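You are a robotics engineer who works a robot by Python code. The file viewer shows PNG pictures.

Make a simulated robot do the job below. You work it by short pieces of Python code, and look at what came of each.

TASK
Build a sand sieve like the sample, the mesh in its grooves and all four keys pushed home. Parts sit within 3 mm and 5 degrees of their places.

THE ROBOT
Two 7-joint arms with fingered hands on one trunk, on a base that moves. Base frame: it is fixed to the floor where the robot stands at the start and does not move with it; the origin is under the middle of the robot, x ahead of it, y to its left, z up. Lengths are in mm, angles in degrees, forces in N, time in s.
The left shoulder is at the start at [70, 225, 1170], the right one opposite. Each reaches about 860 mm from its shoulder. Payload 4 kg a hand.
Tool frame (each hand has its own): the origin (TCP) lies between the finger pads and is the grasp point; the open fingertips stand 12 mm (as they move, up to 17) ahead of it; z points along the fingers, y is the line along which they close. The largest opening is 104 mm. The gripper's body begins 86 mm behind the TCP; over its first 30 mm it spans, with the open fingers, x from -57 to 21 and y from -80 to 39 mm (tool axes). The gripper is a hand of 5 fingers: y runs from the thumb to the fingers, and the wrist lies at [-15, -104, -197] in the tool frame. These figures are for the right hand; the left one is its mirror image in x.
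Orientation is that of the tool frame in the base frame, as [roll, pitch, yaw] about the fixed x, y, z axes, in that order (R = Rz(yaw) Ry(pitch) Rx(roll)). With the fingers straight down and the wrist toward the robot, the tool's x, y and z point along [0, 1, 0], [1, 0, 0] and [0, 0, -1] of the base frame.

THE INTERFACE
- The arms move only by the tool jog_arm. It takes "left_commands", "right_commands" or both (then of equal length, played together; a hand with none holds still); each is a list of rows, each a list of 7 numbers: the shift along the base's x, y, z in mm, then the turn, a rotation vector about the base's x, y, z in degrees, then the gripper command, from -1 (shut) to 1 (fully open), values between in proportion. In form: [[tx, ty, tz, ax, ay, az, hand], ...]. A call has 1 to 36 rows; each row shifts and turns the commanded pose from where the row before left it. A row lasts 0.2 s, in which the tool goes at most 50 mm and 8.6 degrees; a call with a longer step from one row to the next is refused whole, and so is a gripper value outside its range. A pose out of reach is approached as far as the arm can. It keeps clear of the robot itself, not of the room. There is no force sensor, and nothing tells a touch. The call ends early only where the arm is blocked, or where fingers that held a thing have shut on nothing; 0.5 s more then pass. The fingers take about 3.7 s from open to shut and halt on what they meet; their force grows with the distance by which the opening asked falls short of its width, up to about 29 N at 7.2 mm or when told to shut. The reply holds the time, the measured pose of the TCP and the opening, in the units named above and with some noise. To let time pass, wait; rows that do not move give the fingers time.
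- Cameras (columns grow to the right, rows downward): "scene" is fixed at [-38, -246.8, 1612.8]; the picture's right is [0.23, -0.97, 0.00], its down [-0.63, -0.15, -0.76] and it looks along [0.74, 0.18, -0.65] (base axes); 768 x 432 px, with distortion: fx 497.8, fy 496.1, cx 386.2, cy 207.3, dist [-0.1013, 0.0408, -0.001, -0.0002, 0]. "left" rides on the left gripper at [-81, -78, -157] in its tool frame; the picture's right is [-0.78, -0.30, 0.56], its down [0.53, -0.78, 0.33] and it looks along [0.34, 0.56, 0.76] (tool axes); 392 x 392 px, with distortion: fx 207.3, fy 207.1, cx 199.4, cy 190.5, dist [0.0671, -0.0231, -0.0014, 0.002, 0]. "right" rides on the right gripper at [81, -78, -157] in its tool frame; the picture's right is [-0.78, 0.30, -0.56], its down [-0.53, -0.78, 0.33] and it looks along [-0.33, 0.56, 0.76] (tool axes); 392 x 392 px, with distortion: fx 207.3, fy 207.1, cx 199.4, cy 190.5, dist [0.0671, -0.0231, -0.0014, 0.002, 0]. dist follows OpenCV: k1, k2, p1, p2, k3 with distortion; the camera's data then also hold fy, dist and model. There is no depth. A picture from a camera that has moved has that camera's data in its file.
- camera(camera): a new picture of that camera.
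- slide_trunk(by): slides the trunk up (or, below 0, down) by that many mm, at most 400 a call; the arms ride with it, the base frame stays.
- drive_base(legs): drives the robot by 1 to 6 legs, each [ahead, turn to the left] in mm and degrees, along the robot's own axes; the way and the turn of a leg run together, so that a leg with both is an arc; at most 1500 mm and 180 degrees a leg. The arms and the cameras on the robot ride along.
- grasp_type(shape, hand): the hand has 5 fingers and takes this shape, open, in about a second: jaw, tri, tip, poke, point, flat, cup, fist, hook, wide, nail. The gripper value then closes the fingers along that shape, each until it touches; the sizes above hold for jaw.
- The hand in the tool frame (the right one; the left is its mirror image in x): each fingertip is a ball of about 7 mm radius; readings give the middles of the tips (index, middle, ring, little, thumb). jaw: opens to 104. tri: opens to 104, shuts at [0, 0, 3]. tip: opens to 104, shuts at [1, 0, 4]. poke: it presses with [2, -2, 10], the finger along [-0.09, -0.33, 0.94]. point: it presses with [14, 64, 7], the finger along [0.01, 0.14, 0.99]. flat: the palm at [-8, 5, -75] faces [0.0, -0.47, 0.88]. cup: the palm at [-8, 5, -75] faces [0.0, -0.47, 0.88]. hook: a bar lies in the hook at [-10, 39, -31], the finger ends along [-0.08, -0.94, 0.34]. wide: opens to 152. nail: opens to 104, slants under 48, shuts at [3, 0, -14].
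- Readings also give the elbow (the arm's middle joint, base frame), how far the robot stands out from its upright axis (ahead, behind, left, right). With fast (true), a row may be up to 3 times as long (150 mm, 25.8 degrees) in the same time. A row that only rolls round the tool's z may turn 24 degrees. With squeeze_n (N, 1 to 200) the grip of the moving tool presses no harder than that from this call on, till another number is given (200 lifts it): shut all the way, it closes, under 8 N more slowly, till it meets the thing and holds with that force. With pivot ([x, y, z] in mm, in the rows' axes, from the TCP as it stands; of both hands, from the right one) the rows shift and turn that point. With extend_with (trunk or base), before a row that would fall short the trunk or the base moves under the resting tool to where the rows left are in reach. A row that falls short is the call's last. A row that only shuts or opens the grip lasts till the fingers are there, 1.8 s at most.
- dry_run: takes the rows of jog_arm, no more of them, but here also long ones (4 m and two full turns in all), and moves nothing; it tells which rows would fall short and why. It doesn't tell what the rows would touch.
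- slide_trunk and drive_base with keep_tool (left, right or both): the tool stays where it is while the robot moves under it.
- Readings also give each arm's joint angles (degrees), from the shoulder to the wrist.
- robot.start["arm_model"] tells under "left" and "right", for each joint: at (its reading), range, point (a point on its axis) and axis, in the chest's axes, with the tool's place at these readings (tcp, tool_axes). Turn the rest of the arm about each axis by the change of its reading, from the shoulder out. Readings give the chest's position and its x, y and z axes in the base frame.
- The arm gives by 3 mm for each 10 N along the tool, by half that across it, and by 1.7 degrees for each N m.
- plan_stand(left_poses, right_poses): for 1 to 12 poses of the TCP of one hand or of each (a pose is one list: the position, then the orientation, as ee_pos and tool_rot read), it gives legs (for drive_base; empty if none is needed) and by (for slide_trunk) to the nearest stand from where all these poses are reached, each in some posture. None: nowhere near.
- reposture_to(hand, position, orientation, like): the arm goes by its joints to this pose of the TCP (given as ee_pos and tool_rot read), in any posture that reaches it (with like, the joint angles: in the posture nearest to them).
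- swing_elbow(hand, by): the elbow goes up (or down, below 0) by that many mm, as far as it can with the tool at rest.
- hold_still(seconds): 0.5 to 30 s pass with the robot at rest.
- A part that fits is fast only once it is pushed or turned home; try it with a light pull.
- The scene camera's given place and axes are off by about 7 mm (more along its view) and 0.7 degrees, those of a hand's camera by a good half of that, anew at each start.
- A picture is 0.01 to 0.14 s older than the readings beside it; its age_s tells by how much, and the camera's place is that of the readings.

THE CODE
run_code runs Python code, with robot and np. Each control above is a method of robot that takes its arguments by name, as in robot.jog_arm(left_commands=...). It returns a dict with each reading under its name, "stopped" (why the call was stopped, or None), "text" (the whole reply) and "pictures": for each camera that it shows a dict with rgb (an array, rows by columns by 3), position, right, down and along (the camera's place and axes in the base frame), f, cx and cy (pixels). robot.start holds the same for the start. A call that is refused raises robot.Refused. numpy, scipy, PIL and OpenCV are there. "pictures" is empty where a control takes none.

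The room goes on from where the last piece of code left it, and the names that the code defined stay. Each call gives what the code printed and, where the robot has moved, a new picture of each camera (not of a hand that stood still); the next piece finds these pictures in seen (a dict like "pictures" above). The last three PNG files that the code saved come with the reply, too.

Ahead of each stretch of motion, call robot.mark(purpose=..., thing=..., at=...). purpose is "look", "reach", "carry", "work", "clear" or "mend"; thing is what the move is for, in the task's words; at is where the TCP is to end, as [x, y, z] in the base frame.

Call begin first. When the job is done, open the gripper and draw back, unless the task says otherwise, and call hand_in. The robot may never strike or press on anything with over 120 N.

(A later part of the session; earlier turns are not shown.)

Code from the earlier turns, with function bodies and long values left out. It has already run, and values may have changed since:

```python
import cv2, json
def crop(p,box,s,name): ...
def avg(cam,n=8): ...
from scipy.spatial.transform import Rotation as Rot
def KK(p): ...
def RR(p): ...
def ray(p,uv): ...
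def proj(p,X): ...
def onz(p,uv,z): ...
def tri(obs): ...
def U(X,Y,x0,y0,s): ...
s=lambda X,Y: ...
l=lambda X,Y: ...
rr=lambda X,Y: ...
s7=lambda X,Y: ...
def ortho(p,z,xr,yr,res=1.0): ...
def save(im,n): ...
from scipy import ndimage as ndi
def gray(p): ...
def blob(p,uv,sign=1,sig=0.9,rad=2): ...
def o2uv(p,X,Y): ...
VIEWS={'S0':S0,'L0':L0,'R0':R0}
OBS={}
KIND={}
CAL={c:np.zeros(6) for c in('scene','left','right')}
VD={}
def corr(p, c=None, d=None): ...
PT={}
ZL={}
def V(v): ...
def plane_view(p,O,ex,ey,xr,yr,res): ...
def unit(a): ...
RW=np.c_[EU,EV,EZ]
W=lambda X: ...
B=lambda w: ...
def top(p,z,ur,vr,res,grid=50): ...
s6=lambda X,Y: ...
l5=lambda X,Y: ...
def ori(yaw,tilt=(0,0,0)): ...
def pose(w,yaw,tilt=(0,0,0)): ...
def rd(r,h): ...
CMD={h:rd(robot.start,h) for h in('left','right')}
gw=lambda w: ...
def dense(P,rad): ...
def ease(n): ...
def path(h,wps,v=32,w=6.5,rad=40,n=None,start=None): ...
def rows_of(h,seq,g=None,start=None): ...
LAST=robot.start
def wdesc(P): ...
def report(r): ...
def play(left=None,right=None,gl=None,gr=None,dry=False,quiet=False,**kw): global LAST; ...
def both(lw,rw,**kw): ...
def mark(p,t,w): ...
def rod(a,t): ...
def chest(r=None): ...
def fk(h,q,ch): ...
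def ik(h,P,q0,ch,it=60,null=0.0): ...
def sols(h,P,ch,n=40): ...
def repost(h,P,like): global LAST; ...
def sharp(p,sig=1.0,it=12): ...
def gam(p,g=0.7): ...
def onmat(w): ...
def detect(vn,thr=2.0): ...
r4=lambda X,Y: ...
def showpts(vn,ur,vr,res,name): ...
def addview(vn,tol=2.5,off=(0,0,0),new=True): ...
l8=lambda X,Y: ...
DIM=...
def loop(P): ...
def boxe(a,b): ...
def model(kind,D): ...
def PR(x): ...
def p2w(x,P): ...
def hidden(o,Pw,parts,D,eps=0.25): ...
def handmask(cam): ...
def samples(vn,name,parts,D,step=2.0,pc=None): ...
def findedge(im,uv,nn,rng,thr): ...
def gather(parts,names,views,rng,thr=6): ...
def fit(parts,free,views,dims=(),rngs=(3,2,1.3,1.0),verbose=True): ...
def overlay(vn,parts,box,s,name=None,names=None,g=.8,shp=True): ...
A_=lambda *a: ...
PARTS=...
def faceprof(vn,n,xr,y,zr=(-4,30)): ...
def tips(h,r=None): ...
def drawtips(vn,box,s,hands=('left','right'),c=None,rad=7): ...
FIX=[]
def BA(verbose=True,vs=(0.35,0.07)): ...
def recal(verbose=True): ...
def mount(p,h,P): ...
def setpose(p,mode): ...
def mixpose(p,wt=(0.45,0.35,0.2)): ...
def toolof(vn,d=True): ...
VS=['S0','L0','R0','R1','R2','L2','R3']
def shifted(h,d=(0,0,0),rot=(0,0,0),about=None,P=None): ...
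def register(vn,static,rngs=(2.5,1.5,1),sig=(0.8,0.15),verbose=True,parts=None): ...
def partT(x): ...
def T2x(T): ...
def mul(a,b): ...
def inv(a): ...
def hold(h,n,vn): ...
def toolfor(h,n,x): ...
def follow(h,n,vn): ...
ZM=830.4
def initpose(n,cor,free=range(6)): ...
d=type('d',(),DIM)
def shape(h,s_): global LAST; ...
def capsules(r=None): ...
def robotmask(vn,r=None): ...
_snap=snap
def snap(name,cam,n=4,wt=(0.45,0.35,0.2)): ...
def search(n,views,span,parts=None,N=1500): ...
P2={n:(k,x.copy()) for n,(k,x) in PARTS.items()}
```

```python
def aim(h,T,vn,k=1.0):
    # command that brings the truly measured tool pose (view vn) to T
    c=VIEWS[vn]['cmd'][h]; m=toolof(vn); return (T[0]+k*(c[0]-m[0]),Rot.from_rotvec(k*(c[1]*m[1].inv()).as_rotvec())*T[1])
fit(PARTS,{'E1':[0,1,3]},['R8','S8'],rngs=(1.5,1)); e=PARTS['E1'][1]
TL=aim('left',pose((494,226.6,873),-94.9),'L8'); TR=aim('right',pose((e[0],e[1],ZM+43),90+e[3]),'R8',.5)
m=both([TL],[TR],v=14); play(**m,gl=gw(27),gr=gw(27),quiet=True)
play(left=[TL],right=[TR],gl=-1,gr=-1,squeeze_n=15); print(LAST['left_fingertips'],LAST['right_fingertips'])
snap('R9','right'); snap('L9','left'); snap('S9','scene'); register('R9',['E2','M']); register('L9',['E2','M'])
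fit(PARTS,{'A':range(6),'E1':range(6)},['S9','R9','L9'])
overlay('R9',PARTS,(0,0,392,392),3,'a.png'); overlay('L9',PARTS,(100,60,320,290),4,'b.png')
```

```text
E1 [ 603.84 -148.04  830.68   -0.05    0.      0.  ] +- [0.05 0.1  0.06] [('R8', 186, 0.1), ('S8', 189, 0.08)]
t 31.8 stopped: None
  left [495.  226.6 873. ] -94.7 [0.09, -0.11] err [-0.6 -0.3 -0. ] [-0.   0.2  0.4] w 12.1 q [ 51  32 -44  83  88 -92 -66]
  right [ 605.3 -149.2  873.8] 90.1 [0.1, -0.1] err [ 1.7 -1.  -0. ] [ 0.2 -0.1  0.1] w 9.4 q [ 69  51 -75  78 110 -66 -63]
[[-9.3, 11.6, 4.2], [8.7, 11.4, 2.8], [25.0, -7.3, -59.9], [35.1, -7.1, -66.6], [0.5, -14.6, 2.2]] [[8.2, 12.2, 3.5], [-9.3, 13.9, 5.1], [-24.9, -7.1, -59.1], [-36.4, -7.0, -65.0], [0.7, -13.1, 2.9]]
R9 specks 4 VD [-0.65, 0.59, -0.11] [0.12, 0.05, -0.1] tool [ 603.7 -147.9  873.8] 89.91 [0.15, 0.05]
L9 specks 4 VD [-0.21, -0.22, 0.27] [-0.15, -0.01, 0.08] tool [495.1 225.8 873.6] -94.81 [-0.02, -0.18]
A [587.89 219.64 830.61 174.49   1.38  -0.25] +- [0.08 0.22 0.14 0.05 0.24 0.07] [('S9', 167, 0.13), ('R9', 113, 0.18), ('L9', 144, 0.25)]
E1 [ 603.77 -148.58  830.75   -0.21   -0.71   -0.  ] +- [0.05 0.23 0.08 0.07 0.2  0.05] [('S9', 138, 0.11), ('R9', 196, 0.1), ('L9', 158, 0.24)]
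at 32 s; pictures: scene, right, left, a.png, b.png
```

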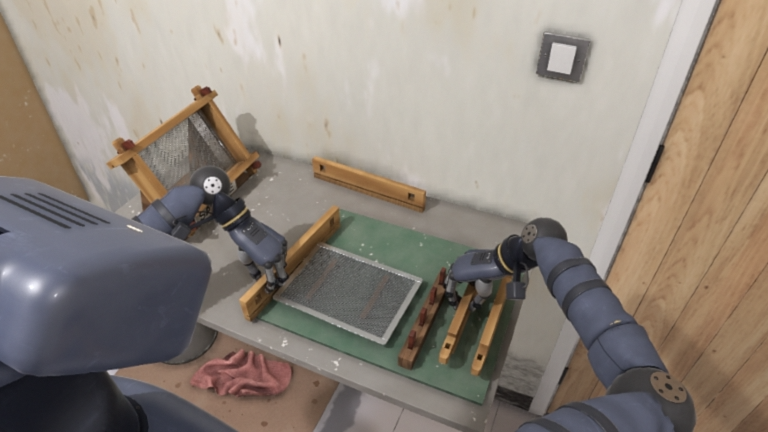

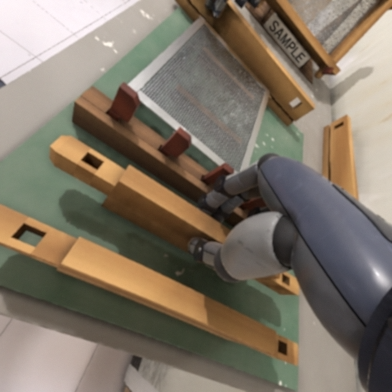

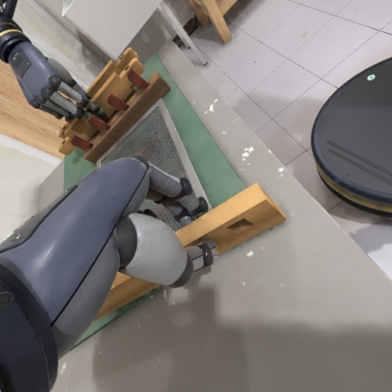

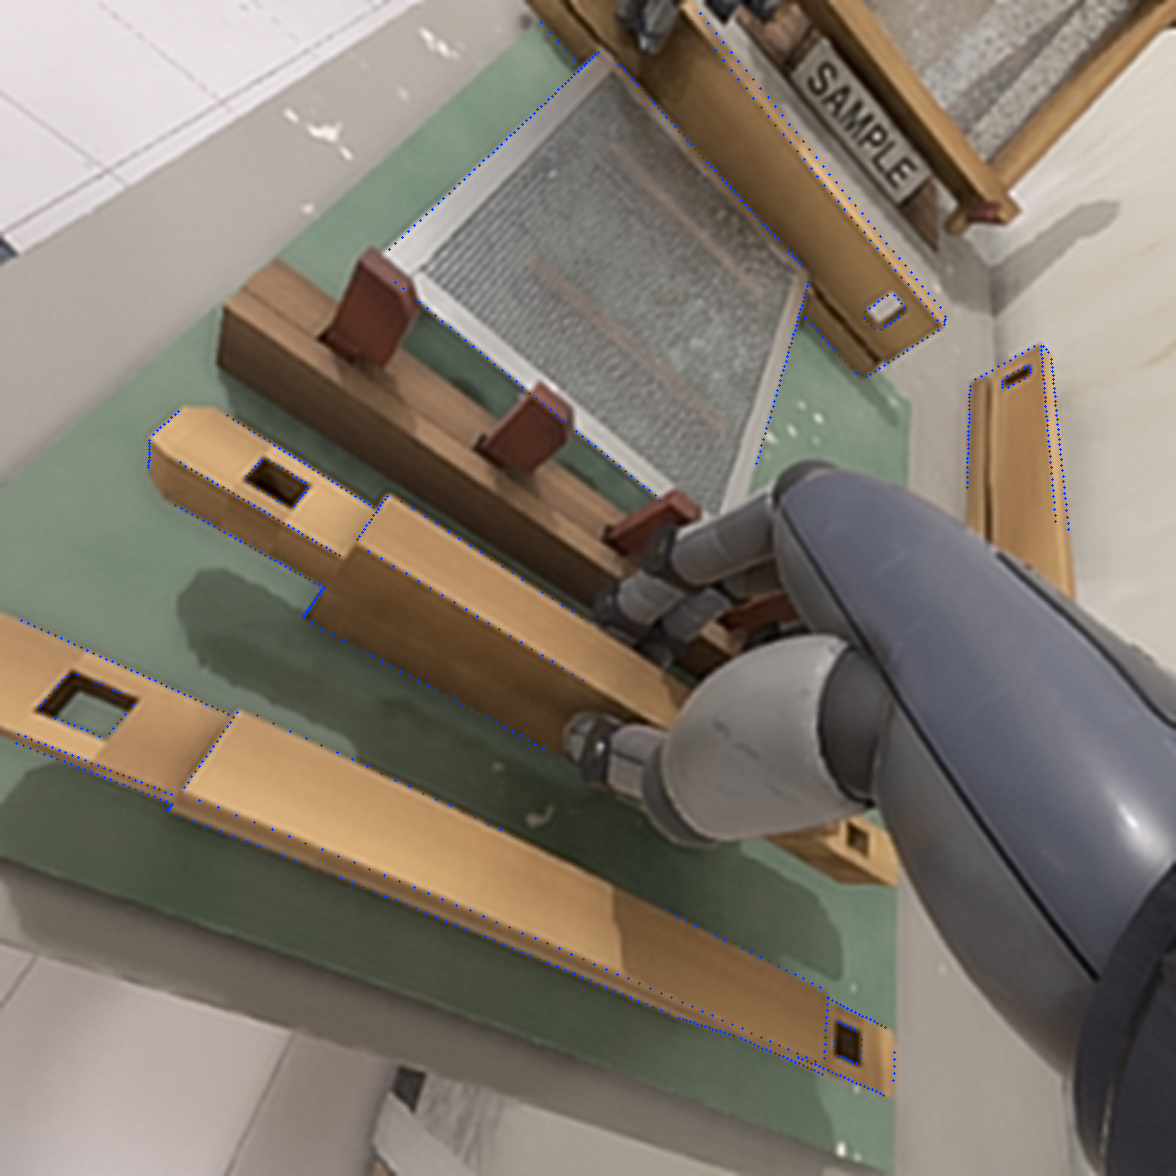

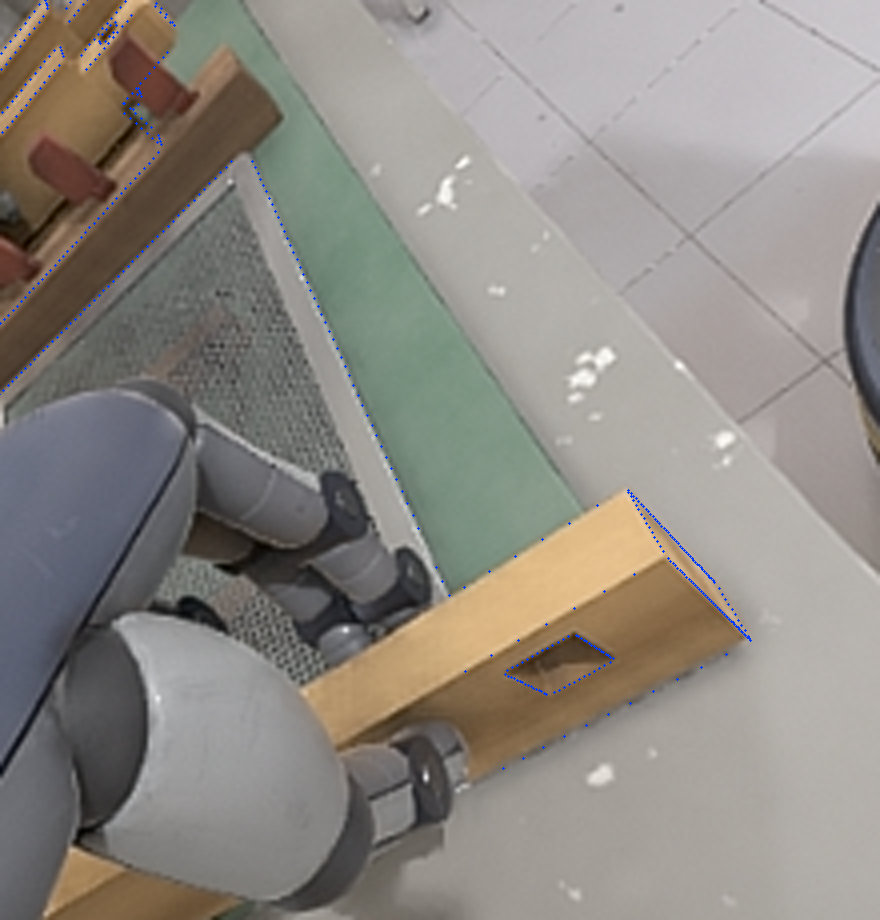

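```python
hold('right','E1','R9'); hold('left','A','L9')
def endpose(xa,s_,gap=0,dz=0,dx=0):
    # s_=+1: mortise at +x of the side; groove faces the middle
    return T2x(mul(partT(np.array(xa,float)),(A_(s_*DIM['MS']+dx,DIM['T']/2+DIM['LB']+gap,dz),Rot.from_euler('z',90*s_,degrees=True))))
XA=A_(590,217,ZM,177.7,0,0)
TL=aim('left',toolfor('left','A',XA),'L9'); TR=toolfor('right','E1',endpose(XA,1,57,5)); print(wdesc(TL),wdesc(TR))
mark('carry','first end',W(TR[0])+[2,57,-5])
Rp=path('right',[shifted('right',(0,0,92)),shifted('right',(0,0,85),P=TR),TR],rad=24)
n=len(Rp); Lp=path('left',[shifted('left',(0,0,1.5),P=TL),TL],n=6); Lp=[CMD['left']]*4+Lp+[TL]*(n-10)
play(left=Lp,right=Rp)
snap('R10','right'); snap('L10','left'); snap('S10','scene'); follow('right','E1','R10'); follow('left','A','L10')
register('R10',['E2','B','M']); register('L10',['E2','M']); follow('right','E1','R10'); follow('left','A','L10'); print(PARTS['A'],PARTS['E1'])
vs=['S10','R10','L10']
search('A',vs,(1.5,2,.3,1.5,1,.1)); search('E1',vs,(1.5,1.5,1,1.5,1.5,1.5)); fit(PARTS,{'A':range(6),'E1':range(6)},vs,rngs=(2,1.3,1))
overlay('R10',PARTS,(0,0,392,392),3,'a.png'); overlay('L10',PARTS,(100,40,330,290),5,'b.png')
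```

```text
(array([497.6, 220. , 873.1]), np.float64(-91.91), [-1.28, -0.09]) (array([456.6,  72.8, 878.5]), np.float64(-2.18), [0.02, -0.87])
t 36.7 stopped: None
  left [497.4 219.4 874.3] -92.0 [-1.3, -0.05] err [-0.2 -0.7  1.2] [-0.   0.  -0.1] w 11.2 q [ 50  32 -43  84  88 -90 -64]
  right [458.2  73.  877.5] -2.0 [-0.24, -1.09] err [ 1.6  0.3 -1. ] [-0.3 -0.2  0.2] w 9.2 q [ 78  18 -97 115  40 -99 109]
R10 specks 1 VD [0.54, -0.21, 0.05] [-0.0, -0.09, 0.0] tool [458.3  72.6 878.2] -2.11 [-0.12, -1.09]
L10 specks 4 VD [-0.05, -0.17, 0.25] [-0.09, -0.06, -0.11] tool [497.3 219.1 874. ] -92.07 [-1.35, -0.14]
('side', array([590.3, 216.4, 831. , 177.2,   0. ,  -0.2])) ('end', array([458.3,  72.4, 835.1, -92.2,  -0.1,  -0.2]))
A [589.68 215.12 830.18 176.46   0.39  -0.33] +- [0.08 0.18 0.17 0.03 0.21 0.08] [('S10', 112, 0.21), ('R10', 111, 0.18), ('L10', 139, 0.49)]
E1 [458.76  72.88 834.06 -93.03   0.23  -0.36] +- [0.14 0.08 0.21 0.06 0.1  0.15] [('S10', 71, 0.18), ('R10', 181, 0.35), ('L10', 239, 0.19)]
at 37 s; pictures: scene, right, left, a.png, b.png
```

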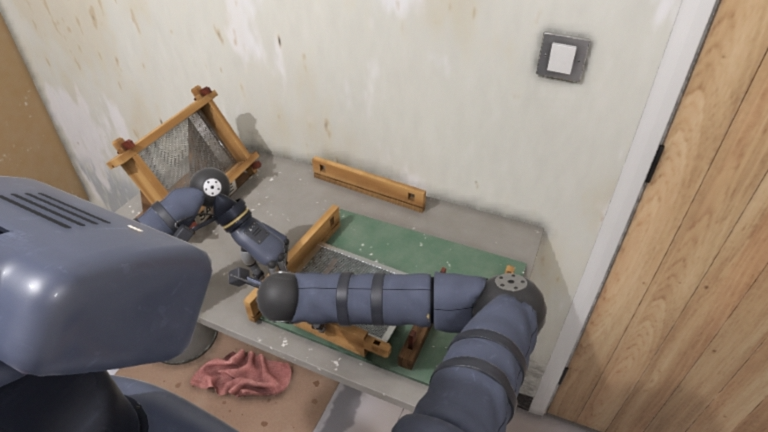

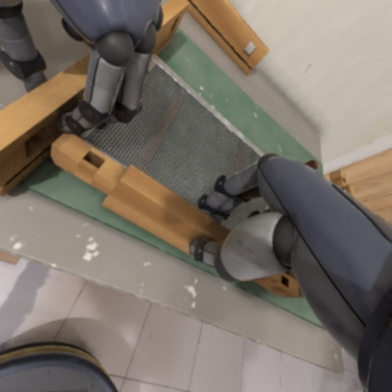

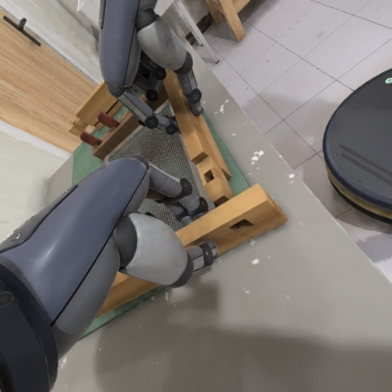

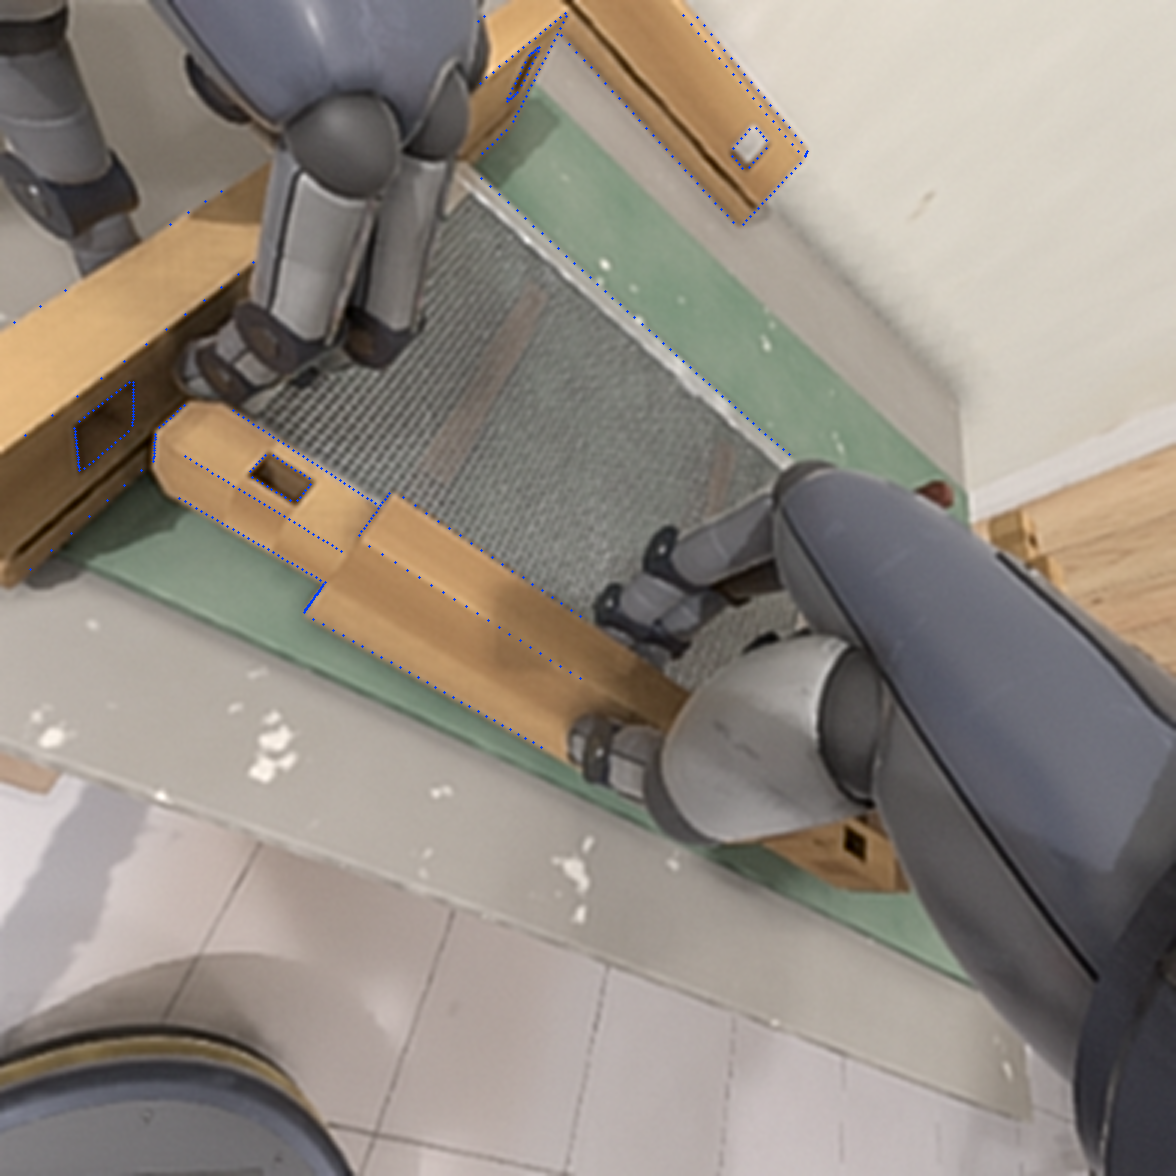

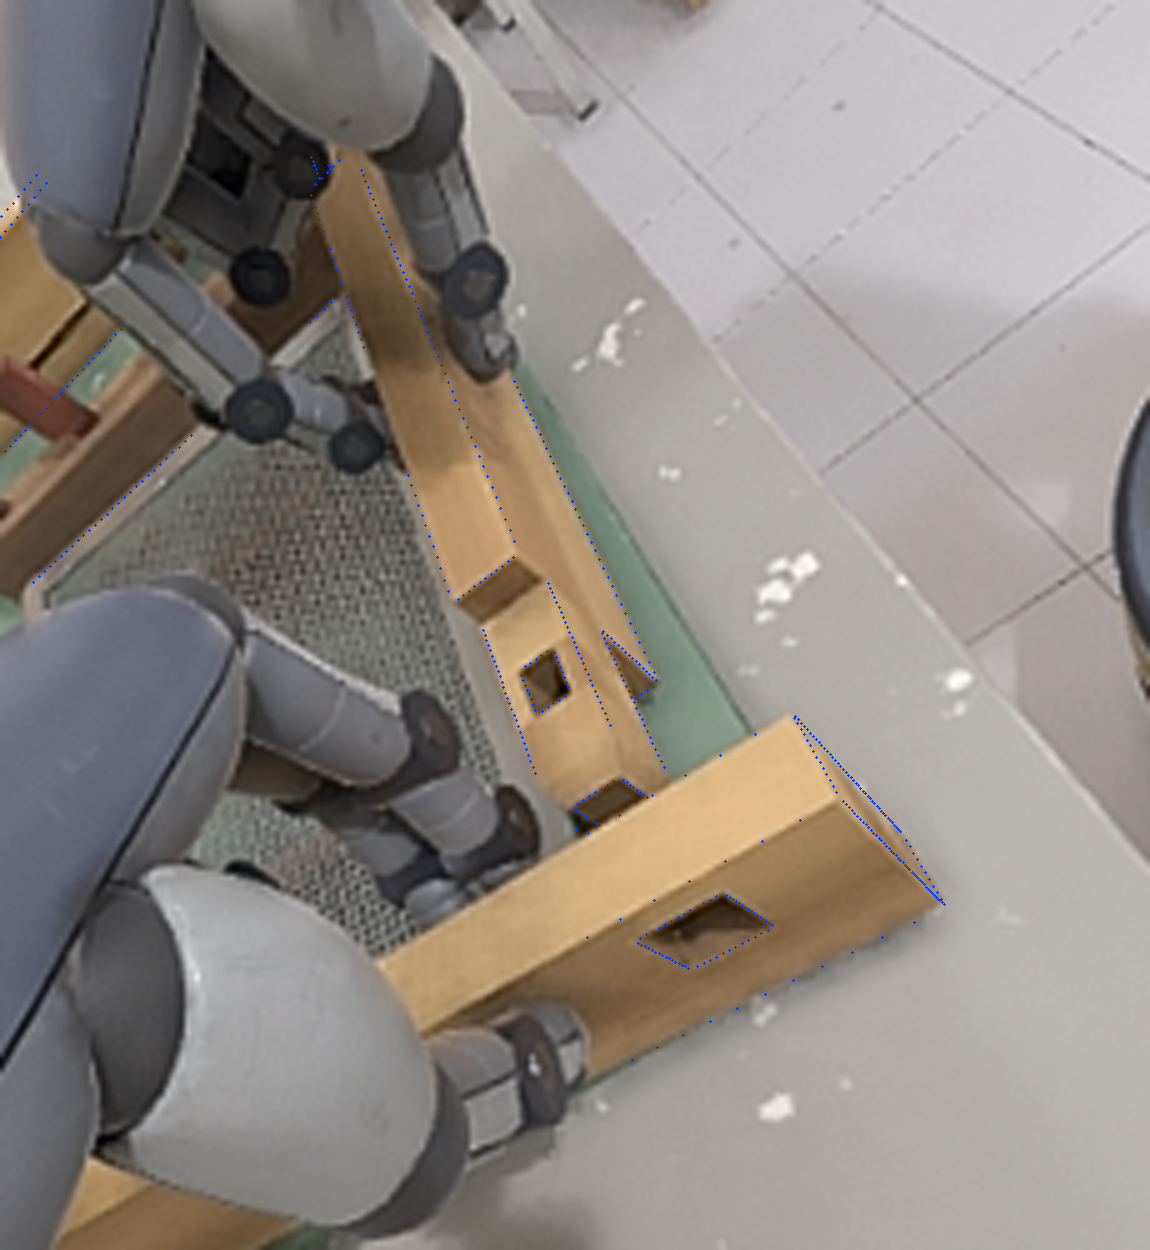

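```python
def fastcam(p,c,d):
    if 'R0' not in p or p.get('R0k') is not p['right']: p['R0']=RR(p); p['R0k']=p['right']
    R=p['R0']; pos=p['position']+R.T@c[:3]+d[:3]; R2=cv2.Rodrigues(np.radians(d[3:]))[0]@R.T@cv2.Rodrigues(np.radians(c[3:]))[0]; return pos,R2
def fproj(p,cam,X):
    c=(X-cam[0])@cam[1]; x=c[:,0]/c[:,2]; y=c[:,1]/c[:,2]; k1,k2,p1,p2,k3=p['dist']; r2=x*x+y*y; f=1+k1*r2+k2*r2*r2
    return np.c_[(x*f+2*p1*x*y+p2*(r2+2*x*x))*p['f']+p['cx'],(y*f+p1*(r2+2*y*y)+2*p2*x*y)*p['fy']+p['cy']]
Z6=np.zeros(6)
def joint(scenes,free,cal=False,dims=(),rngs=(1.5,1.2,1.0),vs=(0.7,0.12),extra=(),verbose=True,pts=False):
    # scenes: {view:(parts,names)}; free: list of (array,sigma[,mean])
    DV=np.array([DIM[k] for k in dims],float); PRM={}
    def add(a,sig,mean=None):
        if id(a) not in PRM: PRM[id(a)]=(a,np.broadcast_to(np.array(sig,float),a.shape),a.copy() if mean is None else np.array(mean,float))
    for f_ in free: add(*f_)
    if dims: add(DV,2)
    if cal:
        add(CAL['scene'],[5,5,8,.5,.5,.5],Z6)
        for c in('left','right'): add(CAL[c],[2.7,2.7,4,.3,.3,.3],Z6)
    for v in scenes:
        if VIEWS[v]['cam']!='scene': VD[v]=np.array(VD.get(v,Z6)); add(VD[v],np.repeat(VIEWS[v].get('vs',vs),3),Z6)
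    DET={v:detect(v) for v in scenes}; ZZ=A_(ZL['m'],ZL['tab'])
    if pts: add(ZZ,10)
    for rng in rngs:
        BL=list(extra); ns=[n for n in PT if n[0]=='s' and n in OBS]; PP=W(np.array([PT[n] for n in ns])); used=set()
        for v,(parts,names) in scenes.items():
            p=VIEWS[v]; c=CAL[p['cam']]; dv=VD.get(v,Z6)
            for _,pc,n,I,F,q,nn,wt in gather(parts,names,[v],rng):
                k,x=parts[n]; E=model(k,DIM)[0]; Pl=E[I,0]*(1-F)+E[I,1]*F; dP=[]
                for kk in dims: E2=model(k,{**DIM,kk:DIM[kk]+1})[0]; dP.append(E2[I,0]*(1-F)+E2[I,1]*F-Pl)
                def fn(p=p,c=c,dv=dv,x=x,Pl=Pl,dP=np.array(dP),D0=DV.copy(),q=q,nn=nn):
                    return ((fproj(p,fastcam(p,c,dv),B(p2w(x,Pl+np.tensordot(DV-D0,dP,1) if dims else Pl)))-q)*nn).sum(1)
                BL.append((fn,[c,dv,x,DV],wt/0.35,0.3*rng,(v,n)))
            mt={n:OBS[n][v] for n in ns if v in OBS[n]}
            for uv,w,k in DET[v]:
                w=W(onz(V(v),uv,ZL[k])); dd=np.linalg.norm(PP-w,axis=1); i=dd.argmin()
                if dd[i]<rng+.6: mt.setdefault(ns[i],uv)
            for n,uv in mt.items():
                BL.append((lambda p=p,c=c,dv=dv,X=PT[n],uv=uv:fproj(p,fastcam(p,c,dv),X[None])[0]-uv,[c,dv,PT[n]],1/.25,.4,None)); used.add(n)
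        if pts:
            for n in used: add(PT[n],5); BL.append((lambda X=PT[n],j=int(KIND[n]!='m'):A_(X[2]-ZZ[j]),[PT[n],ZZ],1/.2,None,None))
        if cal:
            for v,P,uv,s_ in FIX: BL.append((lambda p=VIEWS[v],P=P,uv=uv:fproj(p,fastcam(p,CAL[p['cam']],Z6),P[None])[0]-uv,[CAL[VIEWS[v]['cam']]],1/s_,None,None))
        off={};N=0
        for k,(a,sg,mu) in PRM.items(): ii=np.where(sg>0)[0]; off[k]=(ii,N+np.arange(len(ii))); N+=len(ii)
        for it in range(4):
            H=np.zeros((N,N)); g=np.zeros(N)
            for k,(a,sg,mu) in PRM.items(): ii,jj=off[k]; H[jj,jj]+=1/sg[ii]**2; g[jj]+=(a-mu)[ii]/sg[ii]**2
            if it%2==0: JC={}
            for bi,(fn,ps,wt,c_,tag) in enumerate(BL):
                r=fn()
                if bi not in JC:
                    J=[];cols=[]
                    for a in ps:
                        if id(a) in off:
                            for i,j in zip(*off[id(a)]): a[i]+=1e-3; J.append((fn()-r)/1e-3); a[i]-=1e-3; cols.append(j)
                    JC[bi]=(np.array(J),cols)
                J,cols=JC[bi]
                if not cols: continue
                w2=wt**2/(1+(r/c_)**2) if c_ else wt**2*np.ones(len(r)); H[np.ix_(cols,cols)]+=(J*w2)@J.T; g[cols]+=(J*w2)@r
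            dx=-np.linalg.solve(H,g)
            for k,(a,sg,mu) in PRM.items(): ii,jj=off[k]; a[ii]+=dx[jj]
        DIM.update({k:float(x) for k,x in zip(dims,DV)})
    sd=np.sqrt(np.diag(np.linalg.inv(H)))
    if verbose:
      with np.printoptions(precision=2):
        print(' '.join('%s/%s:%d,%.2f'%(*t,len(fn()),np.median(np.abs(fn()))) for fn,_,_,_,t in BL if t))
        nm_={id(x):n for parts,_ in scenes.values() for n,(k,x) in parts.items()}
        for f_ in free: print(nm_.get(id(f_[0])),f_[0],'+-',sd[off[id(f_[0])][1]])
        if cal: [print(c,CAL[c],sd[off[id(CAL[c])][1]]) for c in CAL]
        if dims: print({k:round(DIM[k],2) for k in dims})
        for v in scenes:
            if v in VD: print(v,'VD',W(VD[v][:3]),W(VD[v][3:]),'true-cmd',W(toolof(v)[0]-VIEWS[v]['cmd'][VIEWS[v]['cam']][0]))
    if pts: ZL['m'],ZL['tab']=map(float,ZZ); print(ZZ)
for c in CAL: CAL[c]=np.array(CAL[c])
for n in PT: PT[n]=np.array(PT[n])
cp=lambda P,**k:{**P,**{n:(P[n][0],np.array(x,float)) for n,x in k.items()}}
Q0=cp(PARTS,A=(719.02,51.64,830.25,90,0,0),E1=(603.85,-148.01,830.6,0,0,0),M=(569.07,86.68,851.31,90.05,0,0))
Q5=cp(Q0,A=(590.75,226.55,836.85,175.43,1.51,1.47)); Q6=cp(Q0,A=(589.65,222.66,831.18,180.18,1.11,.09))
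Q8=cp(Q0,A=(587.6,218.64,830.4,175.05,0,0),M=PARTS['M'][1]); Q9=cp(Q8,A=(587.89,219.64,830.61,174.49,1.38,-.25),E1=(603.77,-148.58,830.75,-.21,-.71,0)); Q10=cp(PARTS,**{n:PARTS[n][1] for n in('A','E1','M')})
al=list(PARTS)
HIST={v:(Q0,al) for v in VS}; HIST.update({'R5':(Q5,['A','M']),'L5':(Q5,['A','M','E1','E2']),'R6':(Q6,['A','M']),'L6':(Q6,['A','M','E1','E2'])})
for k,Q in((8,Q8),(9,Q9),(10,Q10)): HIST.update({c+str(k):(Q,al) for c in 'SRL'})
for v in('S8','R8','L8','L5','R10'): addview(v,1.8)
for n in OBS:
    if n[0]=='s' and n not in PT and len({VIEWS[v]['cam']=='scene' and 'S' or v for v in OBS[n]})>1: PT[n]=np.mean([onz(V(v),uv,ZL[KIND[n]]) for v,uv in OBS[n].items()],0)
F4=[9,9,9,5,0,0]; F6=[9,9,9,5,5,5]; F3=[9,9,0,5,0,0]
HFREE=[(Q0[n][1],F4) for n in al]+[(Q5['A'][1],F6),(Q6['A'][1],F6),(Q8['A'][1],F4),(Q8['M'][1],F4),(Q9['A'][1],F6),(Q9['E1'][1],F6),(Q10['A'][1],F6),(Q10['E1'][1],F6),(Q10['M'][1],F4)]
import time; t0=time.time()
joint(HIST,HFREE,cal=True,pts=True,vs=(.5,.1),dims=['L','T','H','MS','MW','M0','M1','LB','TE','T0','T1','LT','KH','KL','KW','MA','MB','MT'],rngs=(2,1.5,1.2)); print(time.time()-t0)
```

```text
S0/A:216,0.13 S0/B:214,0.10 S0/E1:224,0.11 S0/E2:192,0.13 S0/M:182,0.09 L0/A:126,0.19 L0/B:195,0.15 L0/M:93,0.09 R0/A:144,0.17 R0/B:99,0.13 R0/E1:202,0.13 R0/E2:222,0.19 R0/M:46,0.06 R1/A:177,0.18 R1/B:133,0.12 R1/E1:174,0.13 R1/E2:98,0.20 R1/M:93,0.16 R2/A:160,0.22 R2/B:178,0.12 R2/E1:102,0.18 R2/E2:51,0.23 R2/M:60,0.08 L2/A:115,0.26 L2/B:11,0.18 L2/E1:125,0.12 L2/E2:78,0.15 L2/M:131,0.17 R3/A:166,0.19 R3/B:148,0.13 R3/E1:32,0.13 R3/M:52,0.06 R5/A:211,0.13 R5/M:56,0.07 L5/A:114,0.16 L5/M:79,0.08 L5/E1:150,0.13 L5/E2:91,0.18 R6/A:193,0.15 R6/M:57,0.07 L6/A:127,0.16 L6/M:77,0.10 L6/E1:148,0.12 L6/E2:95,0.18 S8/A:172,0.13 S8/B:218,0.12 S8/E1:185,0.10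 S8/E2:149,0.15 S8/M:167,0.10 R8/A:133,0.16 R8/B:92,0.12 R8/E1:188,0.10 R8/E2:295,0.15 R8/M:165,0.16 L8/A:139,0.22 L8/E1:165,0.17 L8/E2:92,0.17 L8/M:89,0.08 S9/A:168,0.10 S9/B:217,0.10 S9/E1:139,0.13 S9/E2:128,0.16 S9/M:182,0.12 R9/A:112,0.13 R9/B:115,0.15 R9/E1:198,0.11 R9/E2:310,0.20 R9/M:160,0.13 L9/A:148,0.22 L9/E1:157,0.25 L9/E2:79,0.17 L9/M:89,0.14 S10/A:112,0.13 S10/B:218,0.11 S10/E1:70,0.12 S10/M:53,0.11 R10/A:113,0.12 R10/B:88,0.17 R10/E1:184,0.18 R10/M:44,0.09 L10/A:140,0.42 L10/E1:243,0.17 L10/E2:77,0.17 L10/M:30,0.05
A [719.01  51.62 830.37  90.04   0.     0.  ] +- [0.25 0.23 0.44 0.05]
B [897.25 198.32 821.03  86.25   0.     0.  ] +- [0.36 0.34 0.43 0.06]
E1 [ 604.04 -148.14  830.4     0.05    0.      0.  ] +- [0.29 0.26 0.42 0.05]
E2 [ 604.03 -206.18  830.19   -0.04    0.      0.  ] +- [0.32 0.29 0.42 0.05]
M [569.15  86.45 851.2   90.06   0.     0.  ] +- [0.21 0.21 0.42 0.06]
A [590.61 226.41 836.44 175.44   1.53   1.37] +- [0.26 0.27 0.46 0.07 0.15 0.1 ]
A [589.42 222.21 830.66 180.17   0.88   0.02] +- [0.25 0.27 0.46 0.06 0.17 0.1 ]
A [587.32 218.58 829.98 175.05   0.     0.  ] +- [0.26 0.25 0.44 0.08]
M [568.12  82.21 851.23  87.68   0.     0.  ] +- [0.24 0.25 0.42 0.08]
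A [587.5  219.4  830.27 174.51   1.35  -0.25] +- [0.26 0.32 0.43 0.07 0.24 0.08]
E1 [ 604.04 -148.64  830.42   -0.15   -0.53   -0.04] +- [0.3  0.37 0.43 0.09 0.23 0.06]
A [589.3  215.11 830.16 176.48   0.14  -0.01] +- [0.26 0.27 0.45 0.05 0.17 0.08]
E1 [459.07  73.67 833.44 -92.74   0.93  -0.3 ] +- [0.27 0.25 0.45 0.08 0.11 0.14]
M [567.9   81.65 851.5   87.21   0.     0.  ] +- [0.56 0.78 0.55 0.25]
scene [ -1.99   0.56 -10.57   0.25  -0.31  -0.41] [0.75 0.63 0.82 0.03 0.04 0.04]
left [-0.33 -2.56  2.46  0.43  0.04 -0.28] [0.29 0.32 0.49 0.05 0.05 0.05]
right [-3.65 -2.69  2.05 -0.09 -0.08  0.18] [0.27 0.25 0.41 0.05 0.04 0.05]
{'L': 159.4, 'T': 15.98, 'H': 59.5, 'MS': 127.73, 'MW': 16.81, 'M0': 28.12, 'M1': 50.14, 'LB': 84.6, 'TE': 16.31, 'T0': 27.97, 'T1': 49.78, 'LT': 131.02, 'KH': 105.89, 'KL': 11.58, 'KW': 8.11, 'MA': 125.05, 'MB': 89.94, 'MT': 0.74}
L0 VD [-0.11  0.04 -0.46] [0.03 0.07 0.03] true-cmd [-0.43  0.04 -0.61]
R0 VD [-0.25  0.02  0.28] [0.01 0.04 0.02] true-cmd [-0.24  0.13  0.31]
R1 VD [-0.21 -0.01  0.57] [0.04 0.03 0.07] true-cmd [ 0.23 -0.28  0.03]
R2 VD [ 0.13 -0.53 -0.57] [0.01 0.06 0.1 ] true-cmd [-0.31 -0.48 -0.74]
L2 VD [-0.2   0.08  0.1 ] [-0.    0.02 -0.09] true-cmd [-0.87 -0.42  0.8 ]
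R3 VD [0.23 0.27 0.18] [-0.02  0.07 -0.02] true-cmd [ 0.72  0.46 -0.35]
R5 VD [0.56 0.19 0.13] [ 0.05 -0.07  0.01] true-cmd [0.65 1.29 0.14]
L5 VD [-0.08 -0.28 -0.39] [-0.03  0.09  0.01] true-cmd [-1.45 -0.26 -0.23]
R6 VD [-0.42  0.05  0.34] [ 0.09  0.01 -0.01] true-cmd [0.11 0.98 0.39]
L6 VD [-0.29 -0.01 -0.29] [-0.04  0.06  0.02] true-cmd [-1.56 -0.11  0.14]
R8 VD [ 0.42 -0.21 -0.27] [ 0.02  0.05 -0.06] true-cmd [ 0.54 -0.14 -0.76]
L8 VD [-0.03  0.35 -0.08] [-0.06  0.08  0.05] true-cmd [-1.49 -0.17 -0.26]
R9 VD [-0.39  0.07 -0.22] [ 0.08  0.04 -0.02] true-cmd [ 0.19 -0.19 -0.18]
L9 VD [-0.26 -0.41  0.62] [-0.05 -0.03  0.06] true-cmd [-0.53 -1.01  0.76]
R10 VD [ 0.9   0.72 -0.24] [-0.05 -0.07 -0.05] true-cmd [ 1.92  0.56 -0.56]
L10 VD [ 0.06 -0.34  0.53] [ 0.01 -0.08 -0.14] true-cmd [-0.24 -0.88  1.05]
[830. 821.]
4.436125755310059
at 37 s; pictures: none, as the robot has not moved
```

```python
for n in al: PARTS[n]=(PARTS[n][0],Q10[n][1].copy())
ZM=830.2
def rel(a,b): return T2x((lambda T:(B(T[0]),Rot.from_matrix(RW)*T[1]))(mul(inv(partT(PARTS[a][1])),partT(PARTS[b][1]))))
NV=[10]
def look(moving,held=(),names=None,cams='SRL',wt=(0.45,0.35,0.2),rngs=(2.5,1.6,1.1),srch={},verbose=True):
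    NV[0]+=1; k=NV[0]; vs=[c+str(k) for c in cams]
    for v in vs: snap(v,{'S':'scene','R':'right','L':'left'}[v[0]],wt=wt)
    for h,n in held: follow(h,n,h[0].upper()+str(k))
    pre={n:PARTS[n][1].copy() for n in moving}
    for n,sp in srch.items(): search(n,vs,sp)
    joint({v:(PARTS,names or list(PARTS)) for v in vs},[(PARTS[n][1],s_) for n,s_ in moving.items()],rngs=rngs,verbose=verbose)
    print('view',k,'vs predicted',{n:np.round(PARTS[n][1]-pre[n],1).tolist() for n in pre}); return vs
cur=lambda c:c+str(NV[0])
hold('right','E1','R10'); hold('left','A','L10'); XA=PARTS['A'][1].copy()
wp=[aim('right',toolfor('right','E1',endpose(XA,1,g,0.4)),'R10',.8) for g in(50,22)]
mark('work','first end into the side',W(wp[-1][0])+[1,22,0])
play(right=path('right',wp,v=6,rad=3))
look({'A':F6,'E1':F6,'M':F3},[('right','E1')]); print(rel('A','E1'))
overlay(cur('R'),PARTS,(0,60,260,300),4,'a.png'); overlay(cur('L'),PARTS,(100,40,330,290),5,'b.png')
```

```text
t 38.9 stopped: None
  left [497.  219.3 874.5] -92.0 [-1.3, 0.05] err [-0.6 -0.7  1.4] [-0.   0.1 -0.1] w 10.9 q [ 50  31 -43  84  88 -90 -64]
  right [454.5 109.1 873.6] -3.19 [-0.84, -0.75] err [ 1.6  0.7 -1.6] [-0.  -0.2 -0.3] w 9.2 q [  77   11  -96  109   40 -101  110]
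S11/A:89,0.12 S11/B:220,0.11 S11/E1:79,0.18 S11/E2:6,0.08 S11/M:56,0.10 R11/A:130,0.20 R11/B:89,0.19 R11/E1:147,0.18 R11/M:37,0.07 L11/A:122,0.35 L11/E1:168,0.26 L11/E2:77,0.19 L11/M:49,0.08
A [589.78 215.3  830.06 176.58   0.32  -0.17] +- [0.12 0.17 0.27 0.05 0.15 0.09]
E1 [454.81 107.93 830.98 -93.79  -0.2    0.14] +- [0.15 0.12 0.25 0.07 0.11 0.17]
M [567.88  81.39 851.5   87.26   0.     0.  ] +- [0.18 0.15 0.11]
R11 VD [ 1.03 -0.12  0.36] [-0.03 -0.04 -0.09] true-cmd [ 1.83  0.22 -0.3 ]
L11 VD [-0.03 -0.15  0.37] [-0.03 -0.09 -0.22] true-cmd [-0.61 -0.93  1.05]
view 11 vs predicted {'A': [0.5, 0.2, -0.1, 0.1, 0.2, -0.2], 'E1': [0.8, -0.8, 1.0, -0.1, -0.5, 0.1], 'M': [-0.0, -0.3, 0.0, 0.1, 0.0, 0.0]}
[128.3 115.2   1.9  89.6   0.5  -0.3]
at 39 s; pictures: scene, right, a.png, b.png
```

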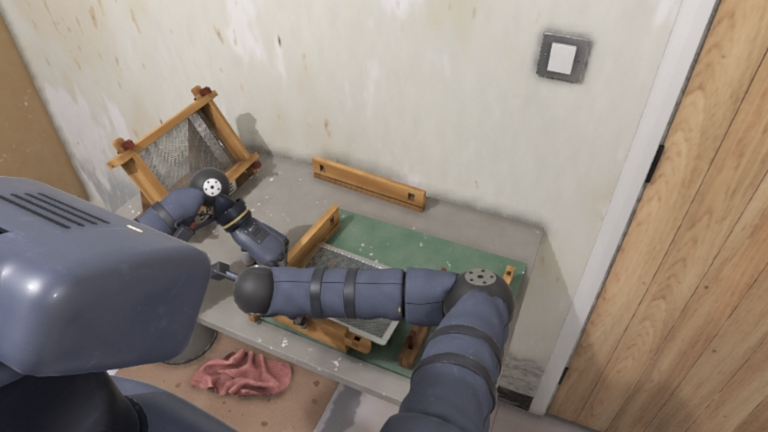

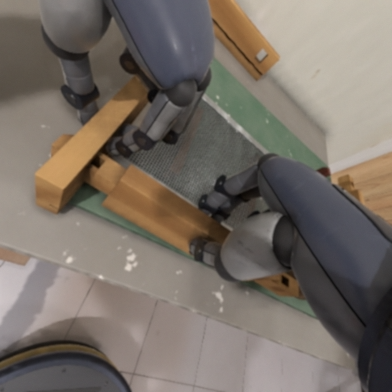

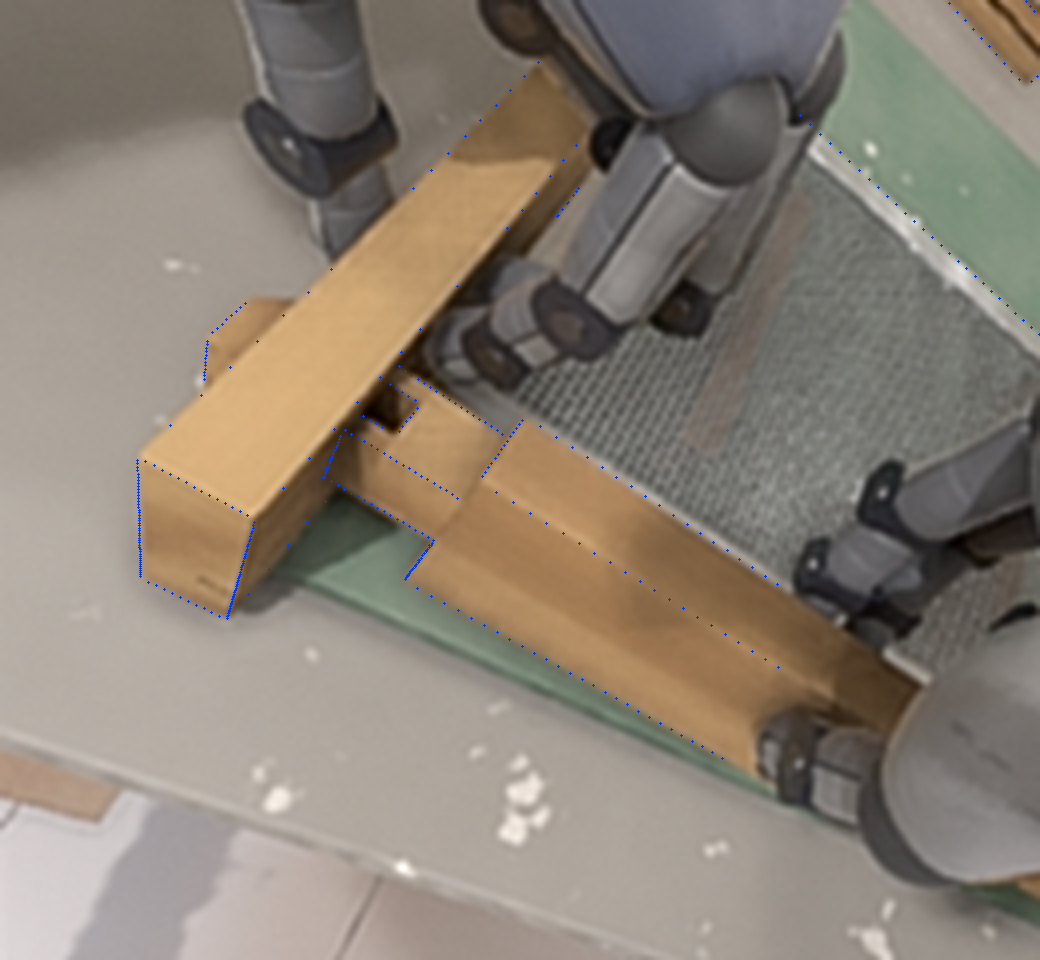

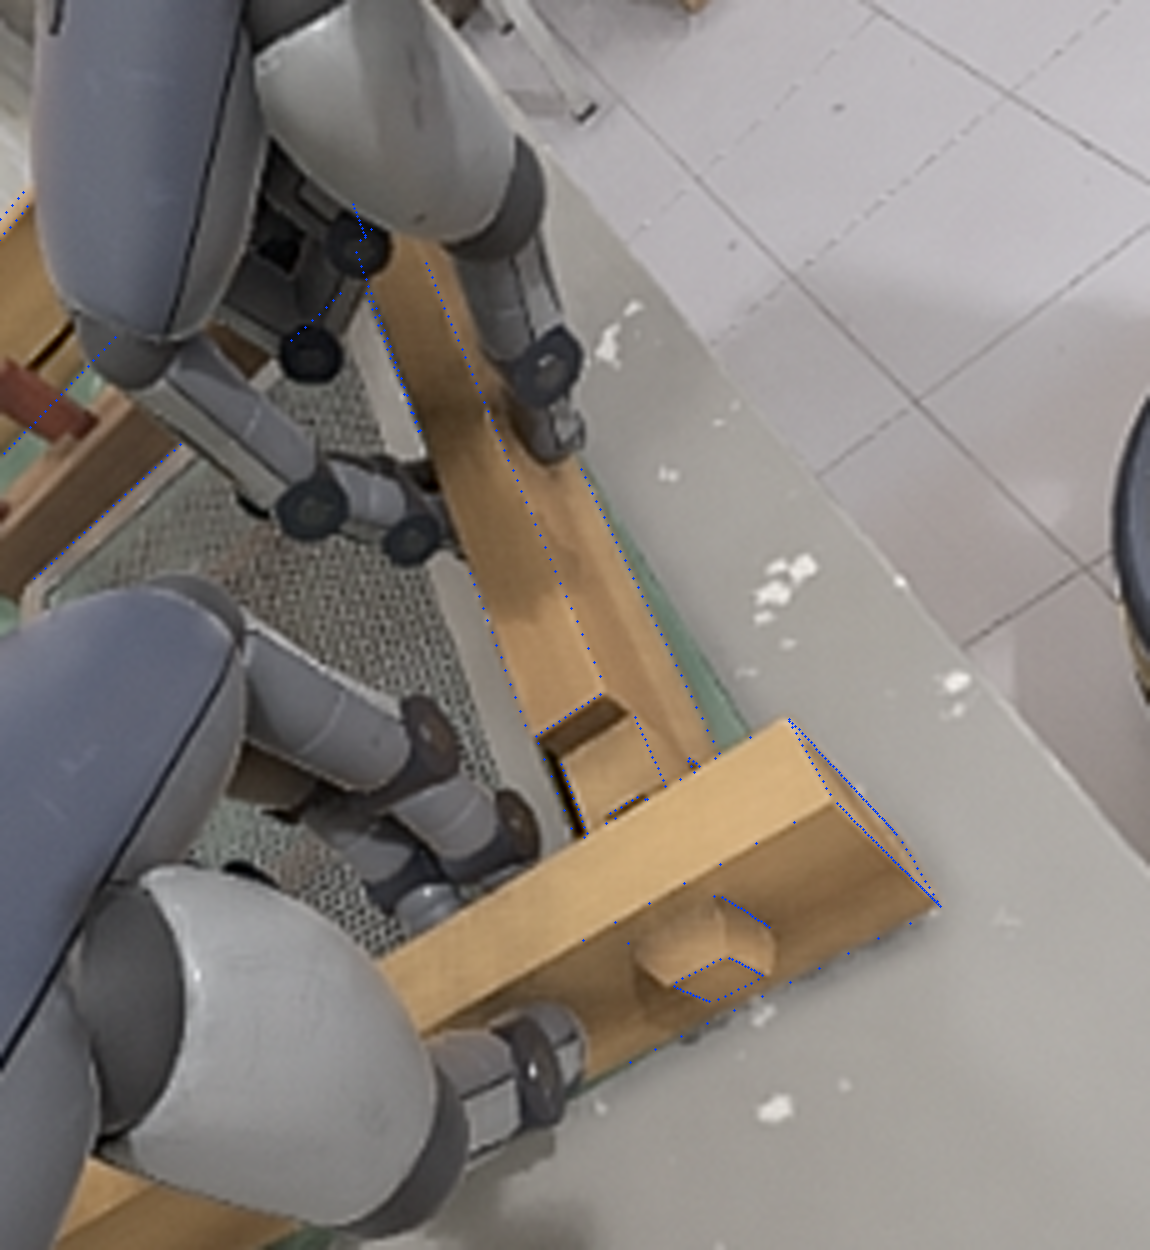

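```python
ax=-PR(PARTS['A'][1])[:,1]; ax[2]=0
play(right=path('right',[shifted('right',ax*24.5+[0,0,-.4])],v=5))
look({'A':F6,'E1':F6,'M':F3},[('right','E1')]); print(rel('A','E1'),DIM['LB']+DIM['T']/2)
overlay(cur('R'),PARTS,(0,60,260,300),4,'a.png'); overlay(cur('L'),PARTS,(160,140,310,290),7,'b.png')
```

```text
t 40.5 stopped: None
  left [496.6 219.4 873.9] -92.0 [-1.3, -0.05] err [-1.  -0.6  0.8] [-0.   0.  -0.1] w 10.6 q [ 50  32 -43  84  88 -90 -64]
  right [455.7 132.  874.6] -3.29 [-0.94, -0.75] err [ 1.3 -0.9 -0.2] [-0.1 -0.1 -0.4] w 10.3 q [  78    6  -96  104   41 -100  110]
S12/A:92,0.13 S12/B:220,0.12 S12/E1:87,0.21 S12/E2:46,0.17 S12/M:55,0.14 R12/A:45,0.24 R12/B:70,0.22 R12/E1:135,0.20 R12/M:39,0.09 L12/A:112,0.22 L12/E1:195,0.24 L12/E2:69,0.22 L12/M:43,0.11
A [590.44 214.98 829.59 176.66  -0.76  -0.31] +- [0.14 0.21 0.29 0.06 0.22 0.09]
E1 [456.07 130.91 829.74 -94.12  -0.31  -0.04] +- [0.16 0.13 0.23 0.07 0.12 0.17]
M [567.91  81.31 851.5   87.23   0.     0.  ] +- [0.2  0.15 0.14]
R12 VD [ 0.81 -1.35 -0.33] [-0.02 -0.05 -0.1 ] true-cmd [ 1.36 -1.55 -0.51]
L12 VD [0.55 0.18 0.8 ] [-0.    0.02 -0.18] true-cmd [-0.28 -0.3   1.15]
view 12 vs predicted {'A': [0.7, -0.3, -0.5, 0.1, -1.1, -0.1], 'E1': [0.8, -1.7, -0.3, -0.4, -0.5, -0.1], 'M': [0.0, -0.1, 0.0, -0.0, 0.0, 0.0]}
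[129.2  91.8  -0.2  89.2  -0.4  -0.3] 92.58831488056681
at 41 s; pictures: scene, right, a.png, b.png
```

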